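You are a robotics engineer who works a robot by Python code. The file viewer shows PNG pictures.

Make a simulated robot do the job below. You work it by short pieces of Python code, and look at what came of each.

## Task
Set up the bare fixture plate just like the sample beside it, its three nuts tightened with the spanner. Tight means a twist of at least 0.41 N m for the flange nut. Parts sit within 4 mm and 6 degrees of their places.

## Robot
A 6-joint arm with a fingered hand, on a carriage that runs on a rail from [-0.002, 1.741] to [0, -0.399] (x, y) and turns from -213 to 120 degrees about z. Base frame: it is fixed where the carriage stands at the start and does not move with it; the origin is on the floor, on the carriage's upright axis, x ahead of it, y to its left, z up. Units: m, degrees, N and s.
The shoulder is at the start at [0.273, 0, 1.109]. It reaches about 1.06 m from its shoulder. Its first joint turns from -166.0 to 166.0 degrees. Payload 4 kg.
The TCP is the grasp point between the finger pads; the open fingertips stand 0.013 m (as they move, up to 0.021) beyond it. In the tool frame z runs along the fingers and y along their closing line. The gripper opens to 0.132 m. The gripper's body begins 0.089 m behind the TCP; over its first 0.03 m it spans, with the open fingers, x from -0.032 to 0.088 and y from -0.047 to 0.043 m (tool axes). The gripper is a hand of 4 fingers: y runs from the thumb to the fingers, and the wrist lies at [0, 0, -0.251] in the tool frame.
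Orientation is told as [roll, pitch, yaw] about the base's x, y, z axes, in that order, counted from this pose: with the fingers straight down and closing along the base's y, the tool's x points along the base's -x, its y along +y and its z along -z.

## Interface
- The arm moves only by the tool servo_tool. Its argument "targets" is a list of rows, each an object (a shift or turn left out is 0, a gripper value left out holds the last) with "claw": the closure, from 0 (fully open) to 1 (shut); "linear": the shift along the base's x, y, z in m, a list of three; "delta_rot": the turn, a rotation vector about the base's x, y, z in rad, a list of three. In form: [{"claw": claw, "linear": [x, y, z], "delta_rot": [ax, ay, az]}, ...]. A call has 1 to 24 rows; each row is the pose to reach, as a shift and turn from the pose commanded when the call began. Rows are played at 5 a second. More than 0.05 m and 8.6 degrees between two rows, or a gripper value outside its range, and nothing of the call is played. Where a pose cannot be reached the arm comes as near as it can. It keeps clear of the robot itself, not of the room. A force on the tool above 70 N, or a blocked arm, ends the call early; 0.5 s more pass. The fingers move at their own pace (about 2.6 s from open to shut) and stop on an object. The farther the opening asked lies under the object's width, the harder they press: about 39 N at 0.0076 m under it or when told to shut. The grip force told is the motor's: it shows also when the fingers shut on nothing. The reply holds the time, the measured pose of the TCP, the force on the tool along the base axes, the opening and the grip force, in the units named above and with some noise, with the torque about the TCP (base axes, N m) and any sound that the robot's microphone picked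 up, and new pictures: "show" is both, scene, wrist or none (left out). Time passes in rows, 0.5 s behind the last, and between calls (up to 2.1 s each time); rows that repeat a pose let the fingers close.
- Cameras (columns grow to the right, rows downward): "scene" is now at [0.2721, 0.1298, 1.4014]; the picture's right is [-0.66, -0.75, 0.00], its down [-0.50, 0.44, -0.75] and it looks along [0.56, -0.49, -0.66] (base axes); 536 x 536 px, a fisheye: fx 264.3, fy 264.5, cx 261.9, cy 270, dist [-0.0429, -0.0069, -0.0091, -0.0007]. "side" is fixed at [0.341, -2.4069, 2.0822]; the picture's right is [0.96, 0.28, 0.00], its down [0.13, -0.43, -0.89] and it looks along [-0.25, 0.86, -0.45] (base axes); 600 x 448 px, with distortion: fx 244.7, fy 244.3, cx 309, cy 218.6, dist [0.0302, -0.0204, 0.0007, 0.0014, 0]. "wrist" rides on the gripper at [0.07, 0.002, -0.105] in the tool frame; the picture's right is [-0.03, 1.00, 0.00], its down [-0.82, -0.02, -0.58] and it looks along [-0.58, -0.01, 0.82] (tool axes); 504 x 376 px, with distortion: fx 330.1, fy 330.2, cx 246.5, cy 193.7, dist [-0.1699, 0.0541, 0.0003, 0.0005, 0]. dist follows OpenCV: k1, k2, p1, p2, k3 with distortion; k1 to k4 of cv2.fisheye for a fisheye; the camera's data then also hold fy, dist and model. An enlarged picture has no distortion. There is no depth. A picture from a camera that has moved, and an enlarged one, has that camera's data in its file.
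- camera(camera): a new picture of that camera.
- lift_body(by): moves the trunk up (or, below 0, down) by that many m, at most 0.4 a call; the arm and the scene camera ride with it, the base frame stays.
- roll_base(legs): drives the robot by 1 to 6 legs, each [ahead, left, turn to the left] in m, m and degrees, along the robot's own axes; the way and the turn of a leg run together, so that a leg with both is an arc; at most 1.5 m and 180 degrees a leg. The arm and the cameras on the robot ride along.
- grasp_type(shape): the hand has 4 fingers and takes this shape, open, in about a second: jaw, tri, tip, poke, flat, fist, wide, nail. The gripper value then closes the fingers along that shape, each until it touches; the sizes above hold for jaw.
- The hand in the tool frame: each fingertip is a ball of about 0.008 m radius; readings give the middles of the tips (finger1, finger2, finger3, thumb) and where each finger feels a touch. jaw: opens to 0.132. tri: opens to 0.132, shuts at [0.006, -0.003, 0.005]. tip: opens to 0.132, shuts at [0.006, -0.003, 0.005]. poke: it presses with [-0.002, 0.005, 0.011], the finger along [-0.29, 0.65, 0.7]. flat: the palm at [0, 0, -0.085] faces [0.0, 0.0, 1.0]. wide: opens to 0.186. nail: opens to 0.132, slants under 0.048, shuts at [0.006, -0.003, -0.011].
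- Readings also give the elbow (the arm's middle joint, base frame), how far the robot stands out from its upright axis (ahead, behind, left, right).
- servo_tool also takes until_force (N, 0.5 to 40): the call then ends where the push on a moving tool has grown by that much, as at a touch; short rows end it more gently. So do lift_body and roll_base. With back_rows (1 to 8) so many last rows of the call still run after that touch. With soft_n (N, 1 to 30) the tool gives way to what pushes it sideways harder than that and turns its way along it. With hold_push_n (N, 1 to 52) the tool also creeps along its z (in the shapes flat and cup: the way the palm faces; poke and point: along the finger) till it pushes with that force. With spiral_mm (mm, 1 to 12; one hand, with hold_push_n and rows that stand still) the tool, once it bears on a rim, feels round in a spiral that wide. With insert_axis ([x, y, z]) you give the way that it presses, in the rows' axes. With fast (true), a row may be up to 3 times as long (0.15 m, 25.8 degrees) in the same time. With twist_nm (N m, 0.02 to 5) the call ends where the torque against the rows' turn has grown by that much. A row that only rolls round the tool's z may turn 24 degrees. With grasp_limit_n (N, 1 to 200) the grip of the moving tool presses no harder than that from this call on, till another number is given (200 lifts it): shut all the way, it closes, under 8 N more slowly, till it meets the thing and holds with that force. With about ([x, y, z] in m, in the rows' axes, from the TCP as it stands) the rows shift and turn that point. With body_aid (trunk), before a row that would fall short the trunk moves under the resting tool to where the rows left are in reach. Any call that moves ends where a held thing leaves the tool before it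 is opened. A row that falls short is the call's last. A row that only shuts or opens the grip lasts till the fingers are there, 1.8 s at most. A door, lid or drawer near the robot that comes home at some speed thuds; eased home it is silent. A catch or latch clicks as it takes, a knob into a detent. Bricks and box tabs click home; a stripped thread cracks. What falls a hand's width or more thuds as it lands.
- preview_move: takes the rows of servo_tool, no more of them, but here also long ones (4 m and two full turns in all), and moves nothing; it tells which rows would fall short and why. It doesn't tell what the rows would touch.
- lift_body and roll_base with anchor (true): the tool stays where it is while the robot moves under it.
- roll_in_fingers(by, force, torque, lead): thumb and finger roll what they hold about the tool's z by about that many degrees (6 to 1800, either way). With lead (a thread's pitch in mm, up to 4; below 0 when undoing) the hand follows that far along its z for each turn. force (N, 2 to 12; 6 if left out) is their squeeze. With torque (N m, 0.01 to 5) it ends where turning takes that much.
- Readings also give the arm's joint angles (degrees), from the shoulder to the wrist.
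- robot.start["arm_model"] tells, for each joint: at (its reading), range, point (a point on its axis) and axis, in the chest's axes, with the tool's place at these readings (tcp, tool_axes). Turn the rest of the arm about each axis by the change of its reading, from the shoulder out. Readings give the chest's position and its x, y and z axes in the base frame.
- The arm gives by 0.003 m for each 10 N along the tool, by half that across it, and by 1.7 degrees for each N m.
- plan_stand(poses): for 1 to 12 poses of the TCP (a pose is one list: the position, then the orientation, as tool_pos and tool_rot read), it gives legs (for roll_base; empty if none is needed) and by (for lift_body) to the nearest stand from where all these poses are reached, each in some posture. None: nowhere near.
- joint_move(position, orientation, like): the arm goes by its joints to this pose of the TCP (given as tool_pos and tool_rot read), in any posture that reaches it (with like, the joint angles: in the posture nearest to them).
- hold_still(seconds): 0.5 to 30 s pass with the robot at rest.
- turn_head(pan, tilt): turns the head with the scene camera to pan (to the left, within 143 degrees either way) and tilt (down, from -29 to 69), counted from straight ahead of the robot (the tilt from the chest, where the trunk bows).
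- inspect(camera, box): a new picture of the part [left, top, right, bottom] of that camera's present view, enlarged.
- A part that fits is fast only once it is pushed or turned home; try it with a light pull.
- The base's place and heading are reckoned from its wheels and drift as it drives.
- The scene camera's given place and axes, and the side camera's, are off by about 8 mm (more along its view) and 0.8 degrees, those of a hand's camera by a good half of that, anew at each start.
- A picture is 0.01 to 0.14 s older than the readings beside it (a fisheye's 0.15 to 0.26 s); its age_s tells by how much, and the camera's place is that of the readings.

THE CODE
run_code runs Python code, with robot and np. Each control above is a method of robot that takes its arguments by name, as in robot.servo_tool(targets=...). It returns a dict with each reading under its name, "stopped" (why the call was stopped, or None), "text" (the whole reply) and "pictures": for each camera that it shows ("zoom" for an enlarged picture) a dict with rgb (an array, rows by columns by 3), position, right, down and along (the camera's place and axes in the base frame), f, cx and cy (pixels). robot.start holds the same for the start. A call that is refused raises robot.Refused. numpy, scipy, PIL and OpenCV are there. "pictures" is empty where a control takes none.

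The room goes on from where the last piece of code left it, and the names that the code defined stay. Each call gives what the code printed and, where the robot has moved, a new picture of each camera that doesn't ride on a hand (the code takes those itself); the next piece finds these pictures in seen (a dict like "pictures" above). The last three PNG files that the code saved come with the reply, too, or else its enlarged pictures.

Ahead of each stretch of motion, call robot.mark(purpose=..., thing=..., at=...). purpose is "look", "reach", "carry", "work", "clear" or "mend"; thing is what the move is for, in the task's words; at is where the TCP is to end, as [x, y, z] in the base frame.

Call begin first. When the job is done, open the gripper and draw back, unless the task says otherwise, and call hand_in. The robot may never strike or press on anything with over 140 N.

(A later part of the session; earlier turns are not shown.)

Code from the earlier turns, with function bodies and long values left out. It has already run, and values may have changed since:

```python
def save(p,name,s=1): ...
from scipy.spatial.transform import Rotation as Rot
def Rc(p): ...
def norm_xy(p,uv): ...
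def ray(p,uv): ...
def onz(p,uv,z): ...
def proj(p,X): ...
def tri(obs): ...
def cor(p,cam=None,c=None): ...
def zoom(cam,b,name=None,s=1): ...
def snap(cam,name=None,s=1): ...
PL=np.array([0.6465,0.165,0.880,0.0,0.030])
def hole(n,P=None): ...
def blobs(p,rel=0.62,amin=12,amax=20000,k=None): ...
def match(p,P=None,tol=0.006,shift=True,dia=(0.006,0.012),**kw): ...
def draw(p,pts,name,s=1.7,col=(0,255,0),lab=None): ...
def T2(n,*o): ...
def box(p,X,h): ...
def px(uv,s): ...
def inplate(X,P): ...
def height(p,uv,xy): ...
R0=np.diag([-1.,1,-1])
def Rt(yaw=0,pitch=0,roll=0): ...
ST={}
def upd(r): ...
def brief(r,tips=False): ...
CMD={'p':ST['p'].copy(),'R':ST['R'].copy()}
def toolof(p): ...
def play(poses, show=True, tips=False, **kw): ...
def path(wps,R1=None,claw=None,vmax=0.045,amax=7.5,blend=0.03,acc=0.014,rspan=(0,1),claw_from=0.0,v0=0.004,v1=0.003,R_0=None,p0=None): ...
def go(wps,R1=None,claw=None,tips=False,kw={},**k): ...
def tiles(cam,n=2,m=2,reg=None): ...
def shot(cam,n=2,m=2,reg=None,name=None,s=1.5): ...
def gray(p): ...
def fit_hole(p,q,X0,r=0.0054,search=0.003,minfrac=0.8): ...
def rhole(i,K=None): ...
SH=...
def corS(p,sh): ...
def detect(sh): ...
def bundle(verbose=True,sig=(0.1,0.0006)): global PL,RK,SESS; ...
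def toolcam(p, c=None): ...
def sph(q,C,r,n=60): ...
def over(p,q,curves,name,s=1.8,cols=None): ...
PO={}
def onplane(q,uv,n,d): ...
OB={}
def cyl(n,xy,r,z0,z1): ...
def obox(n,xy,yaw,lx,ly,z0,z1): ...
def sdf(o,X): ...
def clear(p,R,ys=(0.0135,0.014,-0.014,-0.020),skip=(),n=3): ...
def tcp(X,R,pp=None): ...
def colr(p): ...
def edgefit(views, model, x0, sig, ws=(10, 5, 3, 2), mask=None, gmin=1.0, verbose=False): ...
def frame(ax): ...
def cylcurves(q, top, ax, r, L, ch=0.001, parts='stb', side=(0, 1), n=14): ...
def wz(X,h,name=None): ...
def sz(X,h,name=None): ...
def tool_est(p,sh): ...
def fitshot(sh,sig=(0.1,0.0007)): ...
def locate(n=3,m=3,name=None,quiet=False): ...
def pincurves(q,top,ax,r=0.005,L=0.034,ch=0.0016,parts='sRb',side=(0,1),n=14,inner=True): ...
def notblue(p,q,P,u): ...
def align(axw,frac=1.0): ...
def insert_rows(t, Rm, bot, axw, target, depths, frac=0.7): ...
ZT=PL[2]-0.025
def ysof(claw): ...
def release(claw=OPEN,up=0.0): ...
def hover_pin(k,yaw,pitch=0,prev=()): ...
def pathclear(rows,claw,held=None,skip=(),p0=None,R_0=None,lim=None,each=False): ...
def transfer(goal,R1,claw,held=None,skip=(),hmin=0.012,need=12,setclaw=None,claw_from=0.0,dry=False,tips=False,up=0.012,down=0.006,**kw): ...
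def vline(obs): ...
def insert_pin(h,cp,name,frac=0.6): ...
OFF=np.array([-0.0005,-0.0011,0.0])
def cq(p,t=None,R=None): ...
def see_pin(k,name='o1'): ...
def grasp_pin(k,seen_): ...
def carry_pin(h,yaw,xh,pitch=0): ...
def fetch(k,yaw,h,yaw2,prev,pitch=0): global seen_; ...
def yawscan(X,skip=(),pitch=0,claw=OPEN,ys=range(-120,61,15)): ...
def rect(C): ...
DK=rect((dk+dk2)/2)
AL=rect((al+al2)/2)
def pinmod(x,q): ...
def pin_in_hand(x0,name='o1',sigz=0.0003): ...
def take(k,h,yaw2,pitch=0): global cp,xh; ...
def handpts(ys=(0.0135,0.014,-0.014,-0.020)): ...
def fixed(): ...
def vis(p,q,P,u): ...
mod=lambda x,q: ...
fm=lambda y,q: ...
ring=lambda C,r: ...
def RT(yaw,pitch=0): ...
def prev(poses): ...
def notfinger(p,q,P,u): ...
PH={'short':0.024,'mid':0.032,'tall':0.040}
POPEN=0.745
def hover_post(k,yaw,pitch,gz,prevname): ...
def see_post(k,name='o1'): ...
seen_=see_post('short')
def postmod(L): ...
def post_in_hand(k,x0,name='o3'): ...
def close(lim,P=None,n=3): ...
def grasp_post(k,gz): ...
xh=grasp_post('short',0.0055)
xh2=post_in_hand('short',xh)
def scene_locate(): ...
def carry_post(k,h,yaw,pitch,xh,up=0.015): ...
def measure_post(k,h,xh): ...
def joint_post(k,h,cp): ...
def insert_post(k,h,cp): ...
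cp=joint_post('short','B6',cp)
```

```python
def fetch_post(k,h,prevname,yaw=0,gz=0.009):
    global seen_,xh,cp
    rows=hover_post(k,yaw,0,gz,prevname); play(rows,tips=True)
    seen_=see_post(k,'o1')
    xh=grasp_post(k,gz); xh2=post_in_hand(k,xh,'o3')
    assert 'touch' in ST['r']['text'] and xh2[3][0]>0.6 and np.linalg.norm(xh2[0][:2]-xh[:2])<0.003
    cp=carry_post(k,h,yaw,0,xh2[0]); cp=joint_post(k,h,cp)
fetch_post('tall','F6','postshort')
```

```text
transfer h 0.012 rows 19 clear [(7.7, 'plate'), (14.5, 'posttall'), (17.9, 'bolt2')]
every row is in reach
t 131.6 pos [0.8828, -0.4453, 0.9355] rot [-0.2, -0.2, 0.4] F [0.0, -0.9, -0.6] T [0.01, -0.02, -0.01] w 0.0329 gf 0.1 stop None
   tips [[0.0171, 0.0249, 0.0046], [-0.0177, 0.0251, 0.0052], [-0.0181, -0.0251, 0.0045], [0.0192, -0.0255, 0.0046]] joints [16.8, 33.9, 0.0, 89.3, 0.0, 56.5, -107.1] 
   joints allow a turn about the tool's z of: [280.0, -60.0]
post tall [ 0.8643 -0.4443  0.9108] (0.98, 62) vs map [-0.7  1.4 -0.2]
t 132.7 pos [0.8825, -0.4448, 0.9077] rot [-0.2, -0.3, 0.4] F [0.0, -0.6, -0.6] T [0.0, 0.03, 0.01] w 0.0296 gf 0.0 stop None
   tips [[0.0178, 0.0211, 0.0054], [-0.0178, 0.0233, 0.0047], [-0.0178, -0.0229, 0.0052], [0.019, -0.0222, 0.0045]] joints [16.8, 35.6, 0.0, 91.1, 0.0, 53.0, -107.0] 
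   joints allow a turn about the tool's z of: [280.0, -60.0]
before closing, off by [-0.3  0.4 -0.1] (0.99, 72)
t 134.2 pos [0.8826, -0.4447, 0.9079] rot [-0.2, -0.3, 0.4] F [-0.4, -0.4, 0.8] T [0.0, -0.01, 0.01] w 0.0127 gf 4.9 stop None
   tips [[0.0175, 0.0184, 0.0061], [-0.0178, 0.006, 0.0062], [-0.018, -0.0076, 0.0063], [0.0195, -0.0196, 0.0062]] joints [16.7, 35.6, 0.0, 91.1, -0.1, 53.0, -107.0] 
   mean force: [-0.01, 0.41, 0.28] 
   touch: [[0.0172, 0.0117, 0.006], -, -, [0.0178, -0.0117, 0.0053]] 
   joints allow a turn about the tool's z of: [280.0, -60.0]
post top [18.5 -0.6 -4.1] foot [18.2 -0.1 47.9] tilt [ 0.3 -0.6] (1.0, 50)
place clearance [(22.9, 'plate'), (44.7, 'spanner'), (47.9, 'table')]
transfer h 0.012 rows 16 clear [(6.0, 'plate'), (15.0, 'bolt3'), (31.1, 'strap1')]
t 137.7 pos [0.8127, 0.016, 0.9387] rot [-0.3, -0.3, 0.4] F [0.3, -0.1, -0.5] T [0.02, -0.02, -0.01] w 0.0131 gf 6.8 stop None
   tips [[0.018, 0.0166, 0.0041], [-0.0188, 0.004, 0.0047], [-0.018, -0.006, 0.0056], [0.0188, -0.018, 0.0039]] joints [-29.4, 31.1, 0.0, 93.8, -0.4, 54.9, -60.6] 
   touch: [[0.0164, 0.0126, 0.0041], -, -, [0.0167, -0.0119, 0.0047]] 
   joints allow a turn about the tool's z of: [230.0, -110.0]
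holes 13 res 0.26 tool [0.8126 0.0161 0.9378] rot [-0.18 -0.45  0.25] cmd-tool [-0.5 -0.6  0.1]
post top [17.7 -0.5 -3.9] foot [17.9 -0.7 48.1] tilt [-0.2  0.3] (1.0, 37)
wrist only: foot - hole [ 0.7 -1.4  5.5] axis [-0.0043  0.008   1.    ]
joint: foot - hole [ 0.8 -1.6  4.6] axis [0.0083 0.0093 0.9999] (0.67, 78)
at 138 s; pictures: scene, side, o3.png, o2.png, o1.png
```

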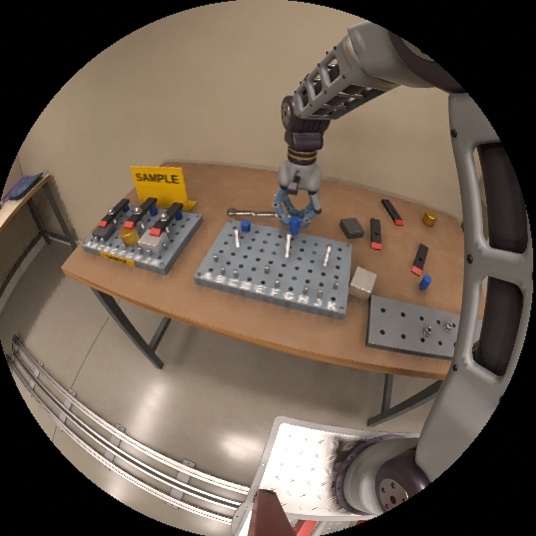

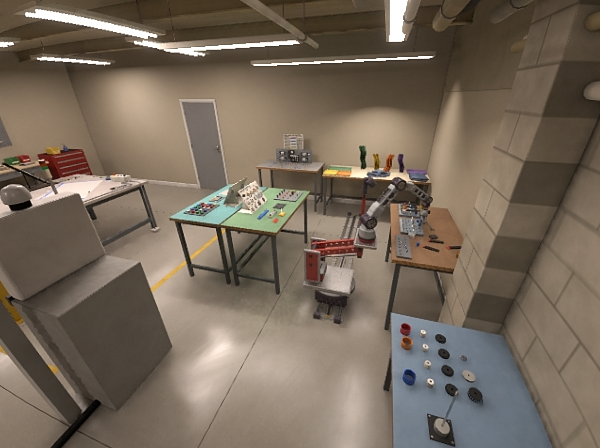

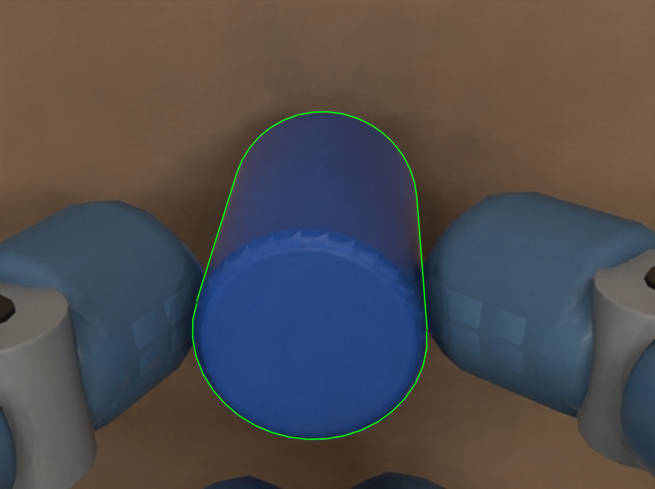

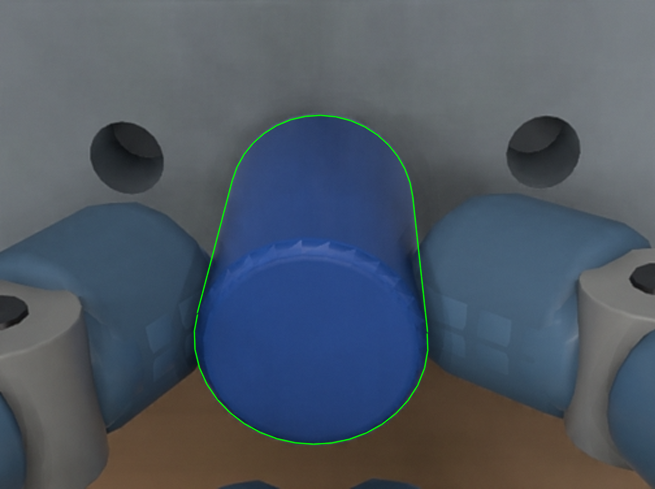

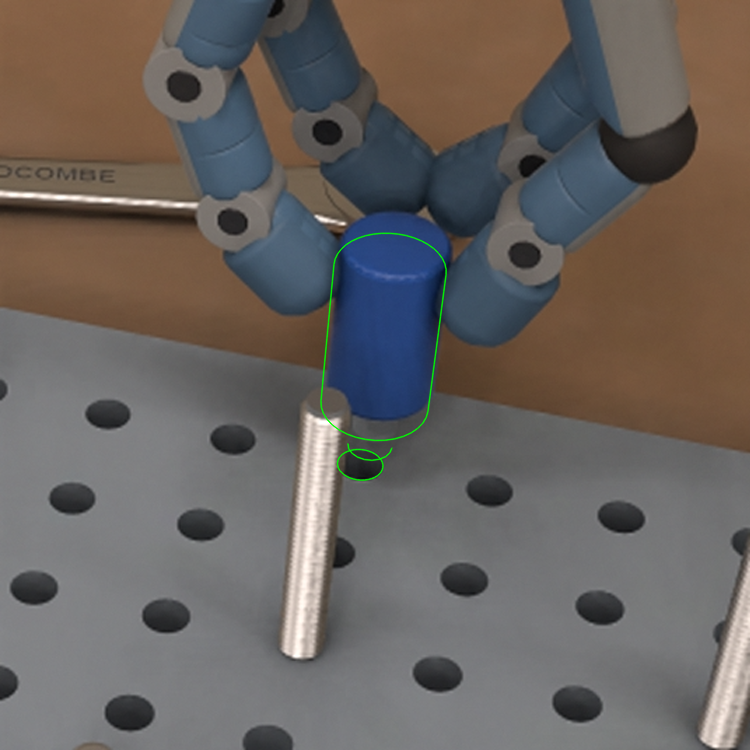

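```python
print(snap('scene')['age_s'],snap('wrist')['age_s'])
cp=measure_post('tall','F6',xh); cp=joint_post('tall','F6',cp)
```

```text
0.212 0.042
holes 13 res 0.26 tool [0.8126 0.0161 0.9378] rot [-0.18 -0.45  0.25] cmd-tool [-0.5 -0.6  0.1]
post top [17.6 -0.5 -3.8] foot [17.9 -0.8 48.2] tilt [-0.3  0.3] (1.0, 37)
wrist only: foot - hole [ 0.7 -1.4  5.4] axis [-0.003   0.0082  1.    ]
joint: foot - hole [ 0.8 -1.5  4.7] axis [0.0065 0.0091 0.9999] (0.6, 86)
at 138 s; pictures: o2.png, o1.png
```

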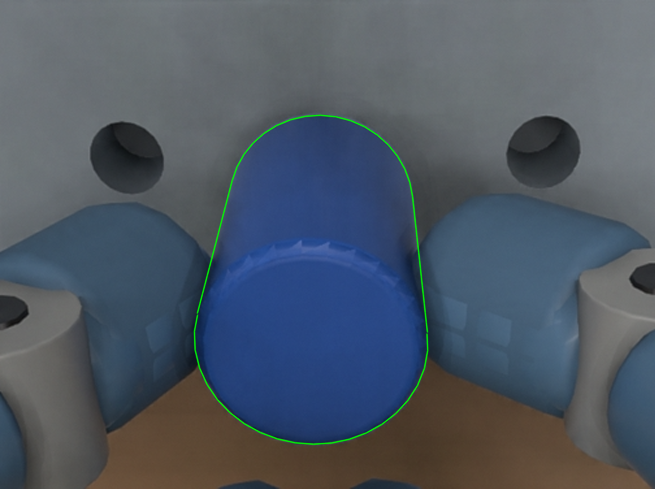

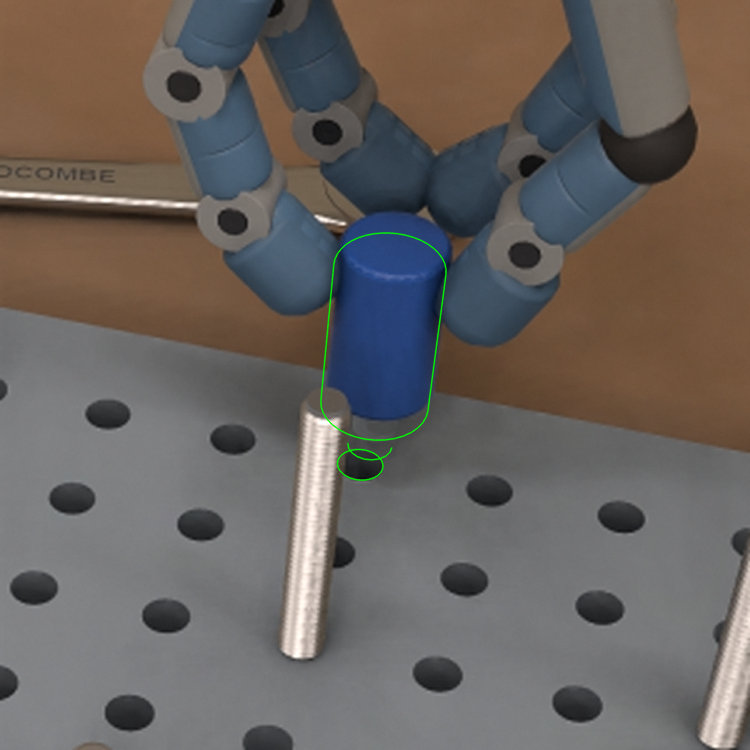

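```python
_path=path
def path(wps,R1=None,claw=None,ease=True,**k):
    rows=_path(wps,R1,claw,**k)
    if ease:
        a=rows[-2] if len(rows)>1 else (CMD['p'],CMD['R'],None); b=rows[-1]
        rows=rows[:-1]+[(a[0]*0.15+b[0]*0.85,b[1],b[2]),b]
    return rows
upd(robot.hold_still(seconds=0.5))
cp=measure_post('tall','F6',xh); cp=joint_post('tall','F6',cp)
assert cp[4][0]>0.7
insert_post('tall','F6',cp)
```

```text
holes 13 res 0.28 tool [0.8127 0.0158 0.9382] rot [-0.08 -0.48  0.26] cmd-tool [-0.5 -0.3 -0.3]
post top [17.6 -0.5 -3.8] foot [17.8 -0.7 48.2] tilt [-0.2  0.2] (1.0, 32)
wrist only: foot - hole [ 0.9 -1.5  5.9] axis [-0.0055  0.0041  1.    ]
joint: foot - hole [ 0.9 -1.5  5.5] axis [0.0003 0.0014 1.    ] (0.87, 76)
t 140.3 pos [0.8135, 0.0175, 0.9223] rot [-0.2, -0.3, 0.4] F [0.5, -0.2, -0.5] T [-0.01, -0.05, 0.03] w 0.0131 gf 6.9 stop None 
   touch: [[0.0177, 0.0124, 0.0045], -, -, [0.0168, -0.0127, 0.0051]] 
   joints allow a turn about the tool's z of: [230.0, -110.0]
depth mm 10.983232446486578
at 142 s; pictures: scene, side, o2.png, o1.png, o3.png
```

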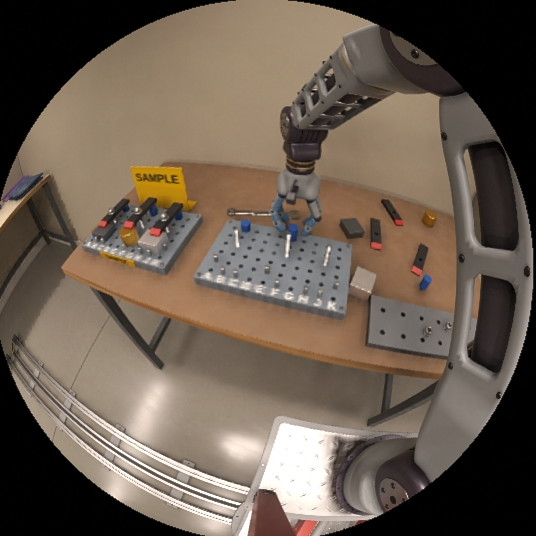

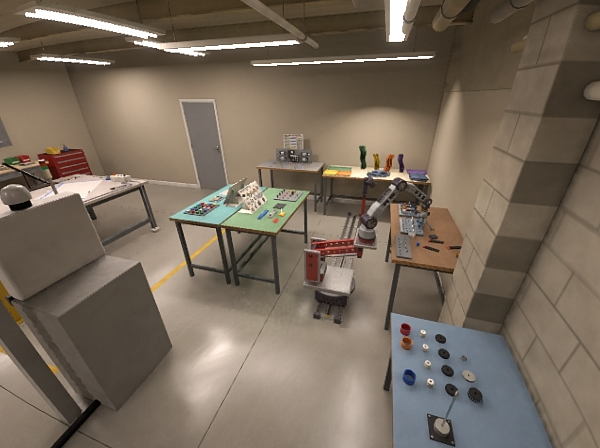

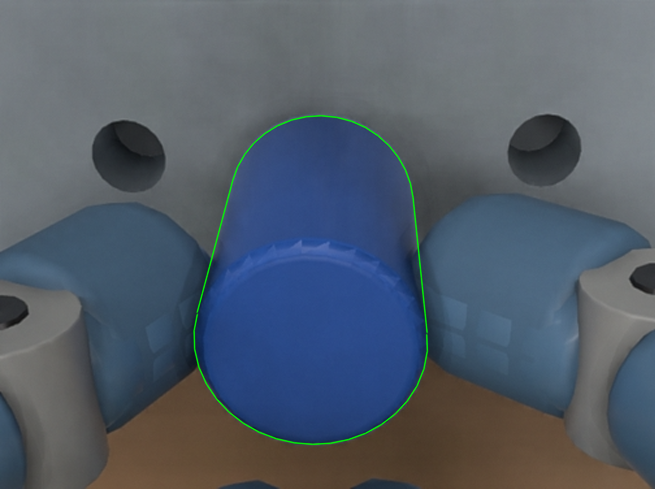

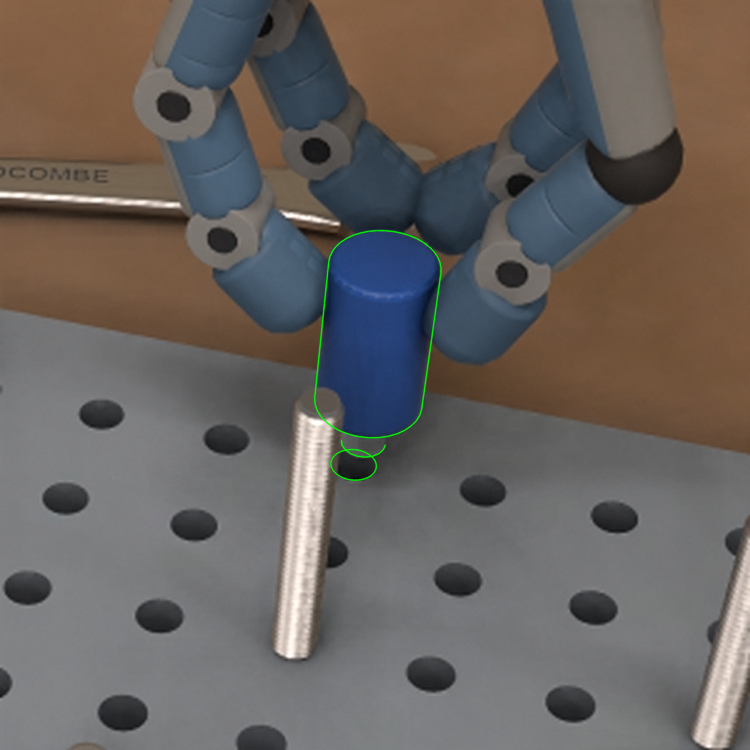

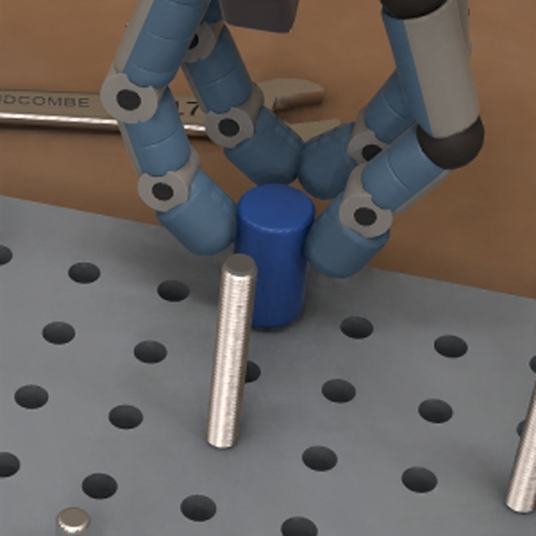

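```python
fetch_post('mid','J6','posttall')
```

```text
transfer h 0.012 rows 14 clear [(14.5, 'postmid'), (25.5, 'plate'), (28.4, 'studJ4')]
every row is in reach
t 144.9 pos [0.7693, -0.3344, 0.9282] rot [-0.2, -0.3, 0.4] F [-0.1, 0.1, 0.3] T [-0.03, 0.0, -0.02] w 0.0341 gf 0.0 stop None
   tips [[0.0177, 0.025, 0.0049], [-0.0181, 0.0253, 0.005], [-0.0181, -0.0251, 0.0048], [0.0188, -0.025, 0.004]] joints [7.9, 19.3, 0.0, 115.9, -0.1, 44.6, -98.1] 
   joints allow a turn about the tool's z of: [270.0, -70.0]
post mid [ 0.7517 -0.3345  0.9034] (0.98, 62) vs map [-0.2  0.5  0.4]
t 146.0 pos [0.7697, -0.335, 0.9001] rot [-0.2, -0.3, 0.4] F [0.3, 0.2, 0.7] T [0.01, 0.02, 0.01] w 0.0274 gf 0.1 stop None
   tips [[0.018, 0.0231, 0.0059], [-0.0178, 0.0226, 0.0062], [-0.0185, -0.0228, 0.0045], [0.0195, -0.0222, 0.0056]] joints [7.9, 21.8, 0.0, 117.2, -0.1, 40.7, -98.0] 
   joints allow a turn about the tool's z of: [270.0, -70.0]
before closing, off by [0.1 0.6 0.5] (0.94, 67)
t 147.5 pos [0.7691, -0.3342, 0.8996] rot [-0.2, -0.3, 0.4] F [0.4, -0.4, 0.4] T [-0.01, -0.03, 0.01] w 0.0129 gf 3.1 stop None
   tips [[0.0178, 0.019, 0.0049], [-0.0177, 0.0061, 0.0039], [-0.0182, -0.006, 0.0038], [0.0192, -0.0171, 0.0053]] joints [7.8, 21.7, 0.0, 117.4, -0.1, 40.6, -97.9] 
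   mean force: [0.04, -0.11, -0.01] 
   touch: [[0.0162, 0.013, 0.0046], -, -, [0.017, -0.0118, 0.0049]] 
   joints allow a turn about the tool's z of: [270.0, -70.0]
post top [18.   0.3 -4. ] foot [17.9 -0.2 40. ] tilt [0.1 0.7] (0.93, 44)
place clearance [(15.0, 'plate'), (22.9, 'bolt3'), (27.1, 'posttall')]
transfer h 0.012 rows 12 clear [(6.0, 'plate'), (21.0, 'strap1'), (25.2, 'bolt3')]
t 150.2 pos [0.8129, -0.0751, 0.9294] rot [-0.3, -0.3, 0.4] F [0.3, 0.0, -1.1] T [0.04, 0.0, 0.01] w 0.0112 gf 7.0 stop None
   tips [[0.0181, 0.0179, 0.0067], [-0.0177, 0.0059, 0.0049], [-0.0181, -0.0058, 0.0048], [0.0192, -0.0171, 0.0053]] joints [-21.1, 27.2, 0.0, 102.0, -0.3, 50.5, -69.0] 
   touch: [[0.0172, 0.0129, 0.0052], -, -, [0.0185, -0.0112, 0.0051]] 
   joints allow a turn about the tool's z of: [240.0, -100.0]
holes 6 res 0.21 tool [ 0.813  -0.0743  0.9301] rot [-0.18 -0.47  0.24] cmd-tool [-1.  -0.1 -0. ]
post top [17.6  0.5 -3.9] foot [17.6 -0.7 40.1] tilt [0.1 1.6] (0.92, 26)
wrist only: foot - hole [ 1.2 -1.7  5.8] axis [-0.0096  0.0311  0.9995]
joint: foot - hole [ 1.2 -1.7  7.7] axis [-0.0418  0.0326  0.9986] (0.76, 62)
at 150 s; pictures: scene, side, o3.png, o2.png, o1.png
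```

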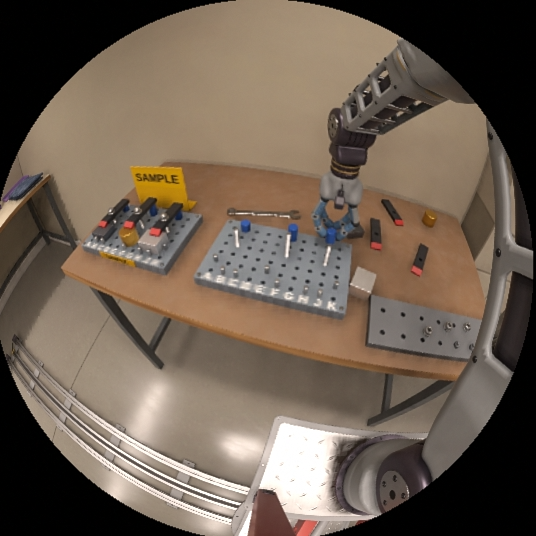

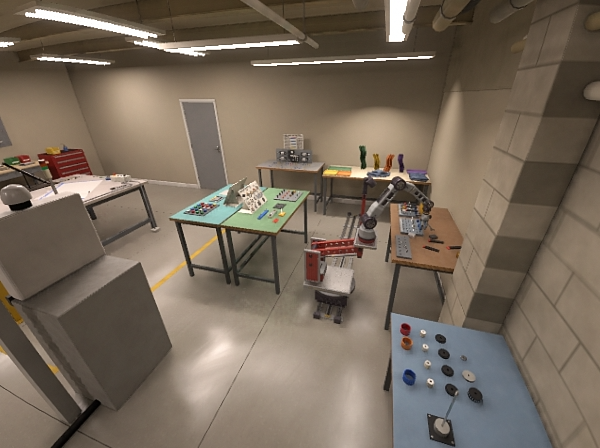

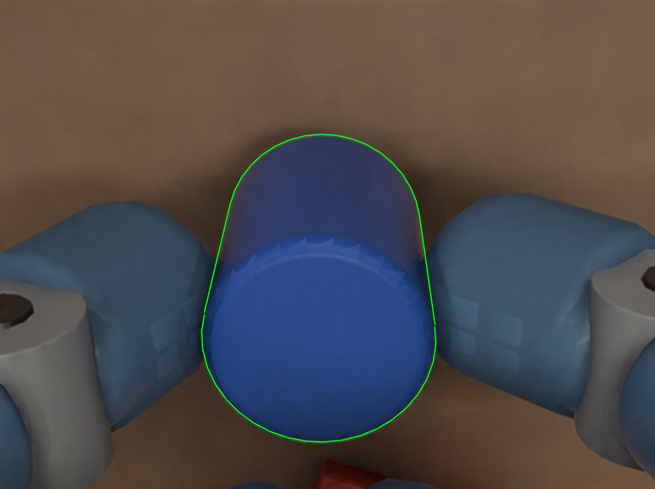

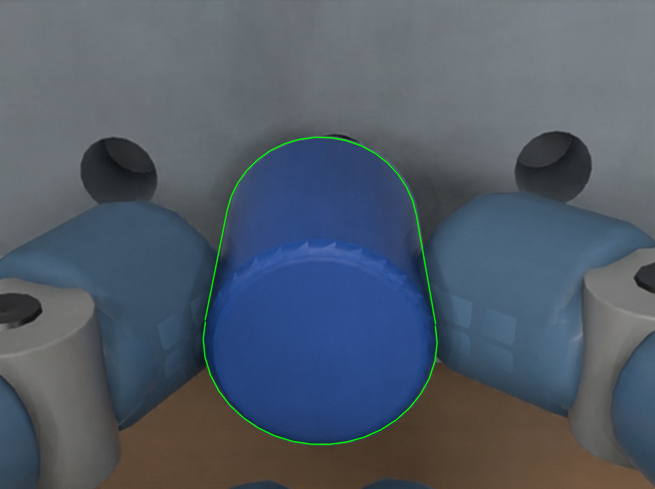

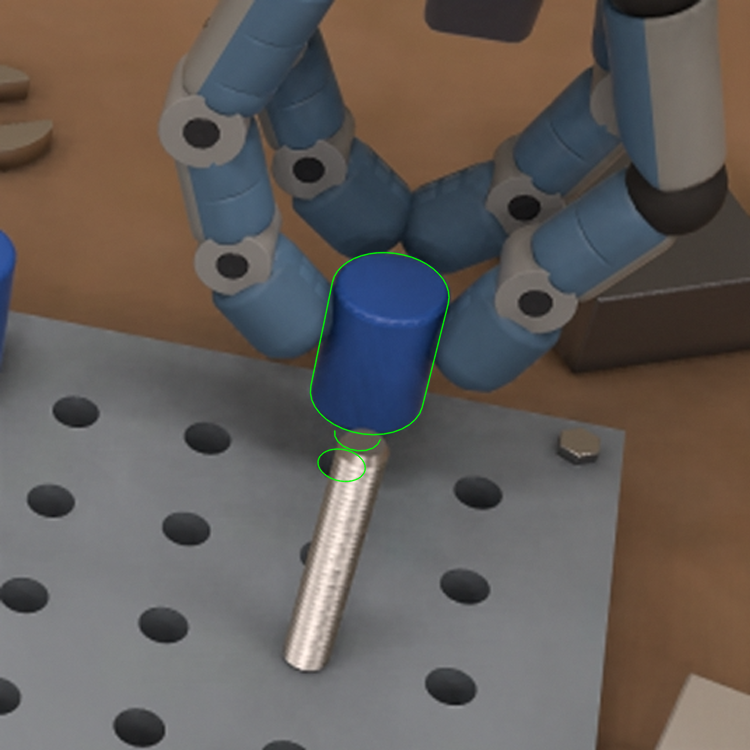

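```python
cp=measure_post('mid','J6',xh)
insert_post('mid','J6',cp)
def plp(u,v,z=0):
    ca,sa=np.cos(PL[3]),np.sin(PL[3]); return np.array([PL[0]+ca*u+sa*v,PL[1]+sa*u-ca*v,PL[2]+z])
def scan4(X,w,skip,ys,pitch=0,pp=np.array([0,0,0.005])):
    claw=1-w/0.132; o=[]
    for y in ys:
        R=RT(y,pitch); o.append((round(y),)+clear(tcp(X,R,pp),R,ysof(claw),skip=skip,n=1)[0])
    print(o)
print('alu pick',AL); scan4(np.r_[AL[0][:2],ZT+0.032-0.005],0.049+0.008,('alu',),[AL[1],AL[1]-180]); scan4(np.r_[AL[0][:2],ZT+0.032-0.005],0.059+0.008,('alu',),[AL[1]-90,AL[1]+90])
print('dark pick',DK); scan4(np.r_[DK[0][:2],ZT+0.024-0.006],0.049+0.008,('dark',),[DK[1],DK[1]-180]); scan4(np.r_[DK[0][:2],ZT+0.024-0.006],0.059+0.008,('dark',),[DK[1]-90,DK[1]+90])
for z in(0.027,0.025):
    print('alu place'); scan4(plp(0.0305,0.2345,z),0.057,(),[-90,90]); scan4(plp(0.0305,0.2345,z),0.067,(),[0])
for z in(0.020,0.018):
    print('dark place'); scan4(plp(0.0305,0.0355,z),0.057,(),[-90,90]); scan4(plp(0.0305,0.0355,z),0.067,(),[0])
```

```text
holes 6 res 0.22 tool [ 0.813  -0.0743  0.9301] rot [-0.18 -0.47  0.24] cmd-tool [-1.  -0.1 -0. ]
post top [17.7  0.5 -3.9] foot [17.6 -0.8 40.1] tilt [0.1 1.6] (0.92, 25)
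wrist only: foot - hole [ 1.2 -1.7  5.9] axis [-0.0097  0.0314  0.9995]
t 152.4 pos [0.8115, -0.0733, 0.9141] rot [1.1, 0.0, 0.3] F [-1.1, 0.1, -1.2] T [0.0, -0.06, -0.03] w 0.0111 gf 6.7 stop None 
   touch: [[0.017, 0.0122, 0.0045], -, -, [0.0182, -0.0113, 0.0051]] 
   joints allow a turn about the tool's z of: [240.0, -100.0]
depth mm 10.570717311577438
alu pick (array([ 0.7113, -0.1663,  0.8911]), np.float64(-13.390113661611792), np.float64(0.05852304919845268), np.float64(0.04877068020688973))
[(-13, -6.0, 'plate'), (-193, -6.0, 'plate')]
[(-103, -4.2, 'plate'), (77, -4.2, 'plate')]
dark pick (array([ 0.907 , -0.1329,  0.8831]), np.float64(27.40604918444211), np.float64(0.059308646857707426), np.float64(0.049044524509355585))
[(27, 9.0, 'strap2'), (-153, 9.0, 'strap2')]
[(-63, 10.0, 'table'), (117, 10.0, 'table')]
alu place
[(-90, -0.4, 'studJ4'), (90, -0.4, 'studJ4')]
[(0, 6.7, 'pinF')]
alu place
[(-90, -0.4, 'studJ4'), (90, -0.4, 'studJ4')]
[(0, 5.5, 'pinF')]
dark place
[(-90, -4.7, 'pinB'), (90, -4.7, 'pinB')]
[(0, 3.4, 'pinC')]
dark place
[(-90, -5.7, 'pinB'), (90, -5.7, 'pinB')]
[(0, 3.2, 'pinC')]
at 154 s; pictures: scene, side, o2.png, o1.png, o3.png
```

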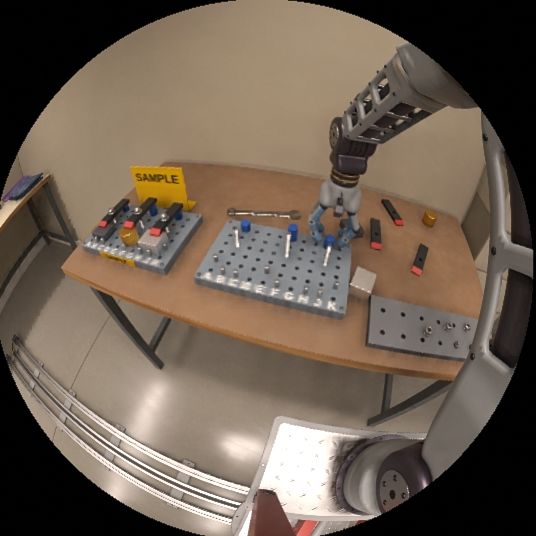

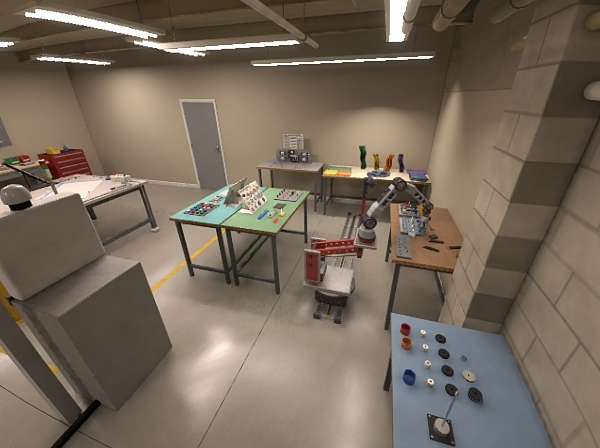

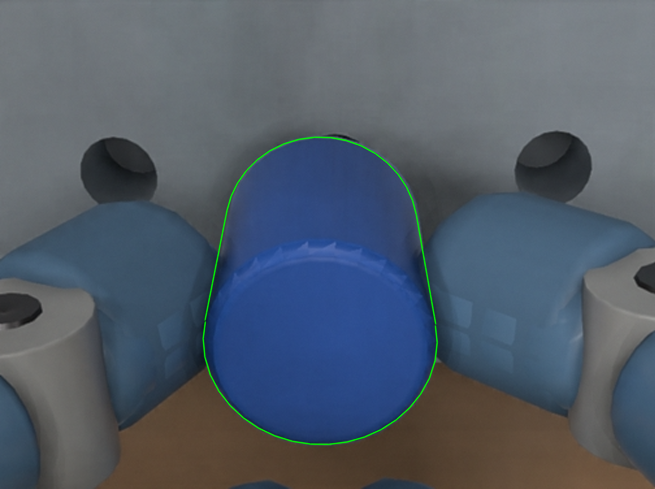

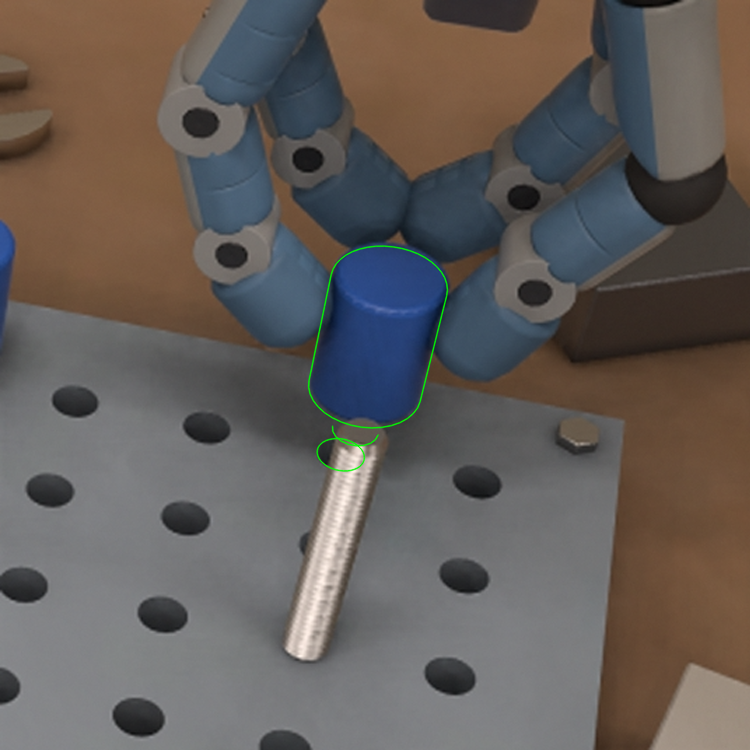

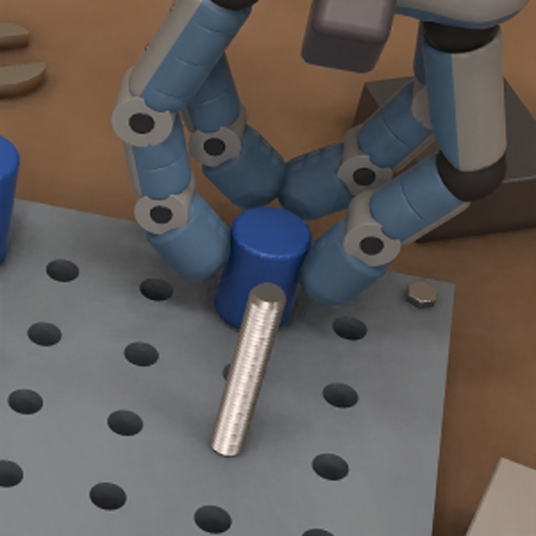

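```python
def boxcurves(q,c,R,dims,n=12,bottom=True,inset=0.08):
    h=np.array(dims)/2; cs=[]; cam=R.T@(q['position']-c)
    for a in range(3):
        b,d=[i for i in range(3) if i!=a]
        for sb in(-1,1):
            for sd in(-1,1):
                vb=sb*cam[b]>h[b]; vd=sd*cam[d]>h[d]
                if not(vb or vd): continue
                if not bottom and d==2 and sd<0: continue
                P=np.zeros((n,3)); P[:,a]=np.linspace(-h[a],h[a],n)*(1-inset); P[:,b]=sb*h[b]; P[:,d]=sd*h[d]
                if a==2: P=P[::2]
                cs.append(c+P@R.T)
    return cs
def Rz(deg): return Rot.from_euler('z',deg,degrees=True).as_matrix()
P4=np.array([0,0,0.005])
R=RT(DK[1]-90); g=np.r_[DK[0][:2],ZT+0.024-0.008]
robot.mark(purpose='reach',thing='dark steel block',at=list(tcp(g,R,P4)))
transfer(tcp(g+[0,0,0.05],R,P4)+OFF,R,POPEN,skip=('postmid',),up=0.022,tips=True)
print(clear(CMD['p'],R,ysof(0)))
brief(upd(robot.grasp_type(shape='jaw')),True)
p=wz(np.r_[DK[0][:2],ZT+0.015],0.075); q=cq(p)
bm=lambda x,q: boxcurves(q,np.array([x[0],x[1],ZT+x[5]/2]),Rz(x[2]),x[3:6])
x,qual=edgefit([(p,q)],bm,np.r_[DK[0][:2],DK[1],0.0595,0.0495,0.024],[.003,.003,3,.001,.001,.0005],ws=(14,7,4,2),gmin=1.0,mask=notfinger); print(x,qual,DK)
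over(p,q,bm(x,q),'o1',1.6); xb=x
```

```text
transfer h 0.012 rows 12 clear [(16.8, 'plate'), (23.3, 'bolt3'), (28.9, 'posttall')]
t 156.7 pos [0.9059, -0.1343, 0.9305] rot [0.1, 0.0, -62.3] F [-0.7, 0.1, 0.8] T [0.01, 0.04, -0.02] w 0.0336 gf 0.1 stop None
   tips [[0.0181, 0.0247, 0.0048], [-0.0186, 0.0238, 0.0052], [-0.0188, -0.0245, 0.0042], [0.0193, -0.0256, 0.0049]] joints [-12.7, 35.9, 0.0, 86.5, 0.0, 57.5, -14.9] 
   joints allow a turn about the tool's z of: [180.0, -150.0]
[(36.7, 'plate'), (38.6, 'bolt3'), (47.5, 'strap2')]
t 157.6 pos [0.9057, -0.1343, 0.9307] rot [0.1, 0.0, -62.3] F [0.6, -0.8, -0.7] T [0.06, -0.01, -0.02] w 0.1228 gf 0.1 stop None
   tips [[0.0183, 0.0736, 0.0063], [-0.0184, 0.0732, 0.0054], [-0.0178, -0.0735, 0.0046], [0.0193, -0.0733, 0.0048]] joints [-12.7, 35.9, 0.0, 86.6, 0.0, 57.5, -14.9]
[ 0.908  -0.1306 27.8361  0.0591  0.0487  0.0239] (0.89, 65) (array([ 0.907 , -0.1329,  0.8831]), np.float64(27.40604918444211), np.float64(0.059308646857707426), np.float64(0.049044524509355585))
at 158 s; pictures: scene, side, o1.png
```

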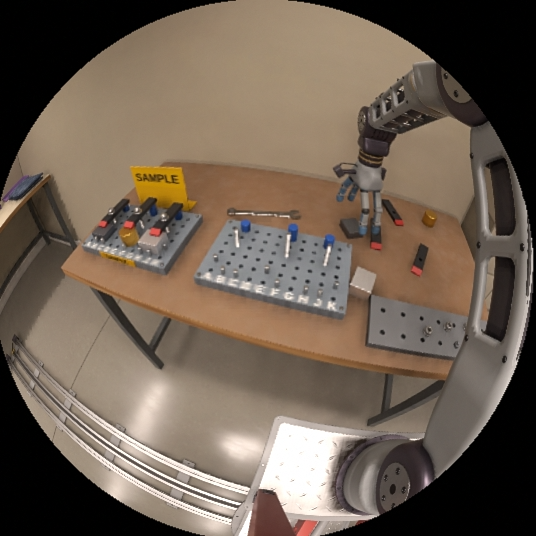

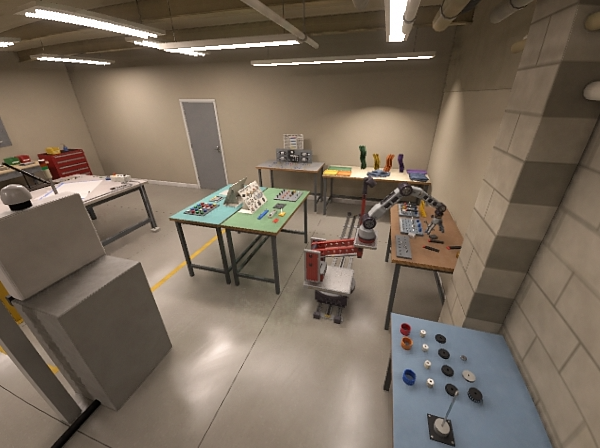

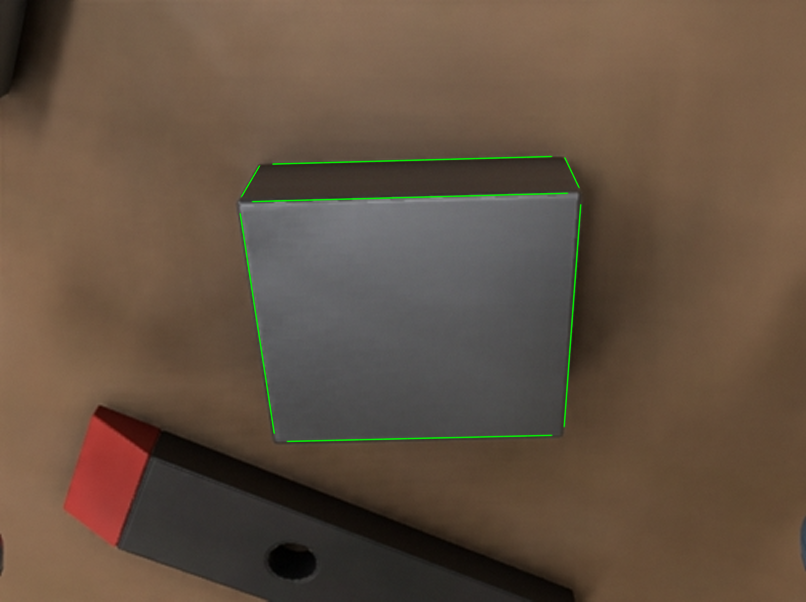

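```python
def wclaw(w): return 1-w/0.132
R=RT(xb[2]-90); g=np.r_[xb[:2],ZT+0.024-0.007]; P1=tcp(g,R,P4)+OFF
r=play(path([P1+[0,0,0.03],P1],R,claw=wclaw(0.068),vmax=0.008,blend=0.01,rspan=(0,0.5)),tips=True); assert not r['stopped']
close(28)
def block_in_hand(x0,dims,name='o2'):
    p=zoom('wrist',[70,20,420,300]); q=toolcam(p)
    bm=lambda x,q: boxcurves(q,x[:3],Rot.from_rotvec(np.radians(x[3:6])).as_matrix()@R0@Rz(90),dims)
    x,qual=edgefit([(p,q)],bm,x0,[.002,.002,.0004,1,1,2],ws=(10,6,4,2),gmin=1.0,mask=notfinger); print('in hand',(x[:3]*1e3).round(1),x[3:].round(1),qual)
    over(p,q,bm(x,q),name,1.5); return x
DD=np.array([0.0592,0.049,0.024])
xh=block_in_hand([0,0,0.005+0.005,0,0,0],DD,'o1'); OB.pop('dark')
```

```text
t 159.8 pos [0.9087, -0.13, 0.8811] rot [0.0, 0.0, -61.8] F [0.1, 0.6, -0.7] T [-0.02, -0.02, 0.0] w 0.068 gf 0.1 stop None
   tips [[0.0182, 0.0428, 0.0064], [-0.018, 0.0415, 0.0047], [-0.0173, -0.041, 0.0057], [0.0188, -0.0426, 0.0045]] joints [-12.9, 39.4, 0.0, 88.4, 0.0, 52.2, -15.2] 
   joints allow a turn about the tool's z of: [180.0, -150.0]
t 161.3 pos [0.9085, -0.1307, 0.8807] rot [0.0, 0.0, -61.9] F [-0.2, -0.4, -1.0] T [0.01, 0.0, 0.03] w 0.0539 gf 27.7 stop None
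   tips [[0.0178, 0.0347, 0.0045], [-0.0175, 0.0349, 0.0049], [-0.0187, -0.0343, 0.0048], [0.0194, -0.0337, 0.0048]] joints [-12.9, 39.4, 0.0, 88.5, 0.0, 52.1, -15.3] 
   mean force: [-0.22, -0.12, 0.13] 
   touch: [[0.0176, 0.0293, 0.0054], [-0.018, 0.0296, 0.0051], [-0.0188, -0.0301, 0.0046], [0.0192, -0.0297, 0.0046]] 
   joints allow a turn about the tool's z of: [180.0, -150.0]
in hand [-0.4 -0.2  9.9] [ 0.2 -0.4  0.2] (0.89, 44)
at 161 s; pictures: scene, side, o1.png
```

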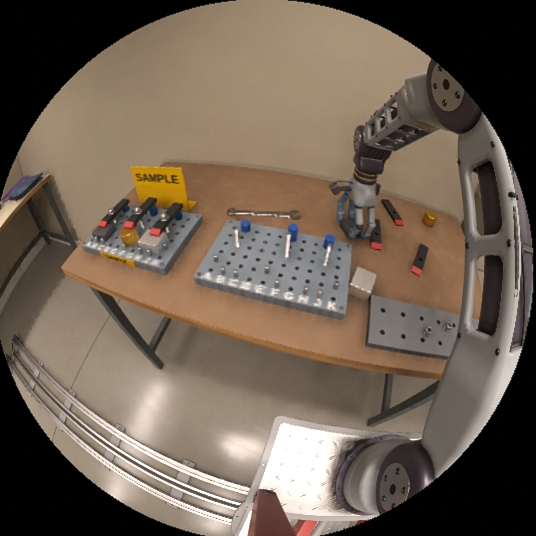

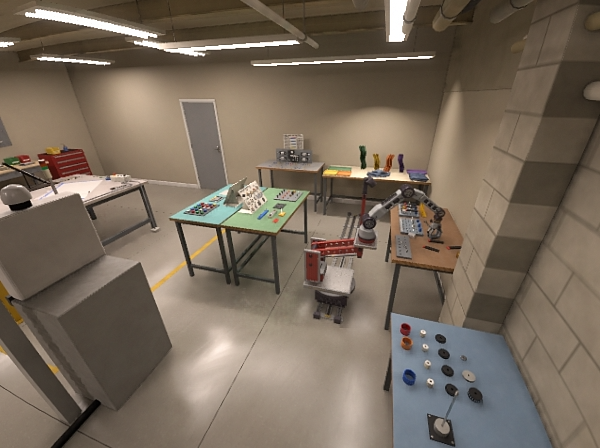

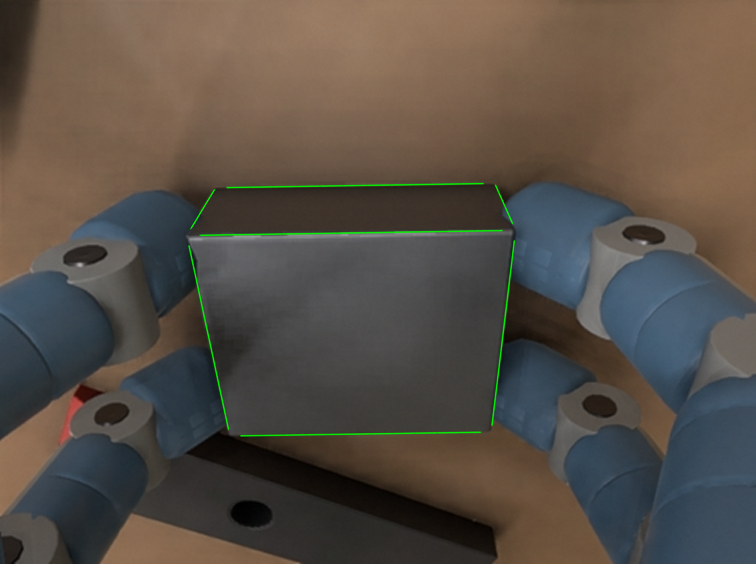

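```python
def blockpts(c,dims,Rb):
    h=np.array(dims)/2-0.003; return np.array([np.r_[c+Rb@[a*h[0],b*h[1],-h[2]],0.003] for a in np.linspace(-1,1,7) for b in np.linspace(-1,1,7)])
Rb=R0@Rz(90); R=RT(np.degrees(PL[3])); tgt=plp(0.0304,0.0357,0.012)
robot.mark(purpose='carry',thing='dark steel block',at=list(tgt-R@xh[:3]))
transfer(plp(0.0314,0.038,0.012+0.024)-R@xh[:3]+OFF,R,wclaw(0.054),held=blockpts(xh[:3],DD,Rb),skip=('table',),up=0.02,down=0.02,tips=True,vmax=0.036,acc=0.008)
sh,t,Rm=locate()
xh=block_in_hand(xh,DD,'o1')
Rw=Rm@Rot.from_rotvec(np.radians(xh[3:])).as_matrix()@Rb
print(inplate(t+Rm@xh[:3],PL),Rot.from_matrix(Rw).as_euler('xyz',degrees=True))
sz(tgt+[0,0,0.02],0.07,'o2')
```

```text
transfer h 0.06 rows 18 clear [(7.5, 'pinA'), (7.7, 'pinB'), (9.1, 'pinC')]
t 165.1 pos [0.6751, 0.1282, 0.9305] rot [-0.1, -0.2, 0.0] F [0.5, 0.2, -5.1] T [0.06, 0.02, -0.03] w 0.0534 gf 28.3 stop None
   tips [[0.0178, 0.0347, 0.0045], [-0.0175, 0.0349, 0.0049], [-0.0177, -0.0334, 0.005], [0.0194, -0.0337, 0.0048]] joints [-46.9, 27.1, 0.0, 102.1, -0.3, 50.7, -42.9] 
   touch: [[0.0173, 0.03, 0.0045], [-0.0185, 0.0302, 0.0062], [-0.018, -0.0301, 0.0057], [0.0189, -0.03, 0.0053]] 
   joints allow a turn about the tool's z of: [210.0, -130.0]
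holes 8 res 0.28 tool [0.676  0.128  0.9302] rot [-0.11 -0.3   0.03] cmd-tool [-1.1 -0.5 -0.3]
in hand [-0.2 -0.1  9.9] [-0. -0.  0.] (1.0, 40)
[31.9068 38.486  36.2705] [-0.3496  0.0863 90.0097]
at 165 s; pictures: scene, side, o1.png, o2.png
```

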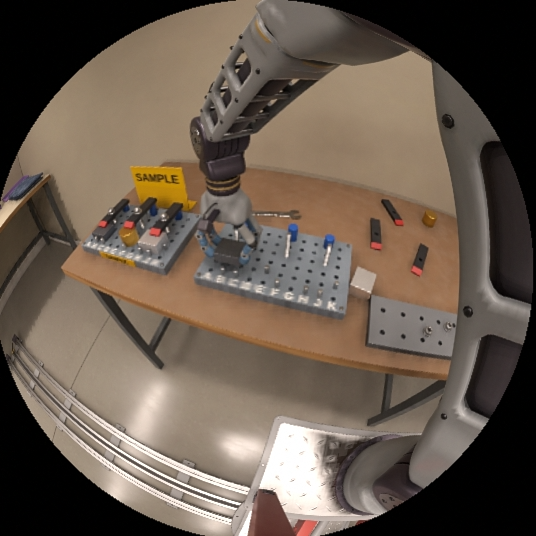

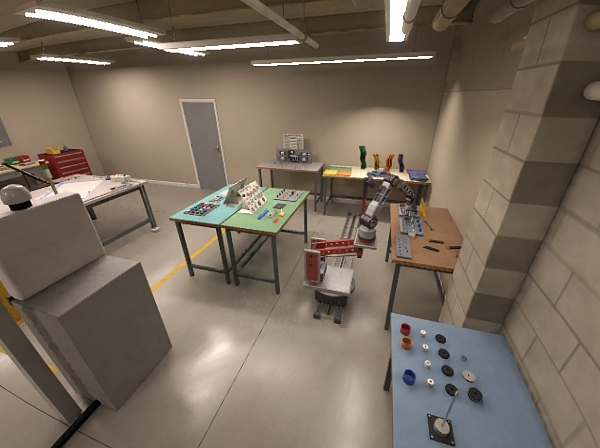

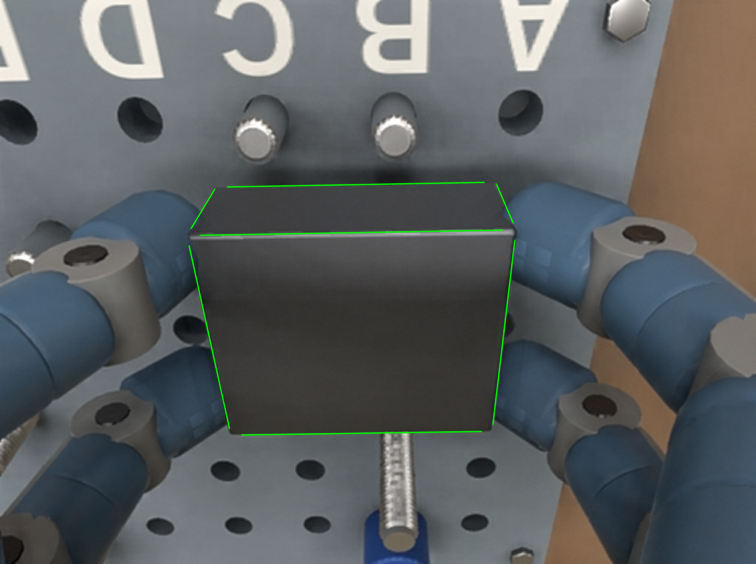

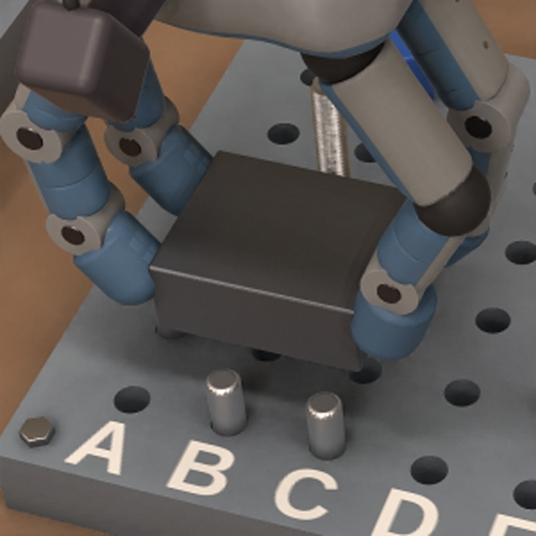

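```python
def moves_to(t,Rm,ctool,pts,Rn=None):
    off=CMD['p']-t; Rn_=CMD['R'] if Rn is None else Rn; Rr=Rn_@CMD['R'].T@Rm
    return [(np.array(X)-Rr@ctool+off,Rn_,None) for X in pts]
pts=[plp(0.0314,0.0378,0.012+z) for z in(0.020,0.015,0.010,0.006,0.003)]+[plp(0.0309,0.0366,0.0135),plp(0.0303,0.0354,0.0128),plp(0.0301,0.0351,0.0122),plp(0.0301,0.0351,0.0113)]
r=play(moves_to(t,Rm,xh[:3],pts),until_force=6)
sh,t,Rm=locate(); xh=block_in_hand(xh,DD,'o1'); print(inplate(t+Rm@xh[:3],PL))
sz(tgt+[0,0,0.01],0.07,'o2')
```

```text
t 167.2 pos [0.674, 0.1317, 0.9065] rot [0.0, -0.2, 0.0] F [0.1, -0.3, -2.9] T [0.04, 0.01, 0.0] w 0.0534 gf 27.6 stop None 
   touch: [[0.0175, 0.03, 0.0058], [-0.0176, 0.03, 0.0052], [-0.0182, -0.0291, 0.0048], [0.0187, -0.0294, 0.0047]] 
   joints allow a turn about the tool's z of: [210.0, -130.0]
holes 8 res 0.16 tool [0.674  0.1316 0.906 ] rot [ 0.01 -0.3   0.04] cmd-tool [-0.9 -0.6 -1.1]
in hand [-0.4  0.4 10.2] [-0.1 -0.2  0. ] (0.85, 40)
[30.0792 34.4428 11.8108]
at 167 s; pictures: scene, side, o1.png, o2.png
```

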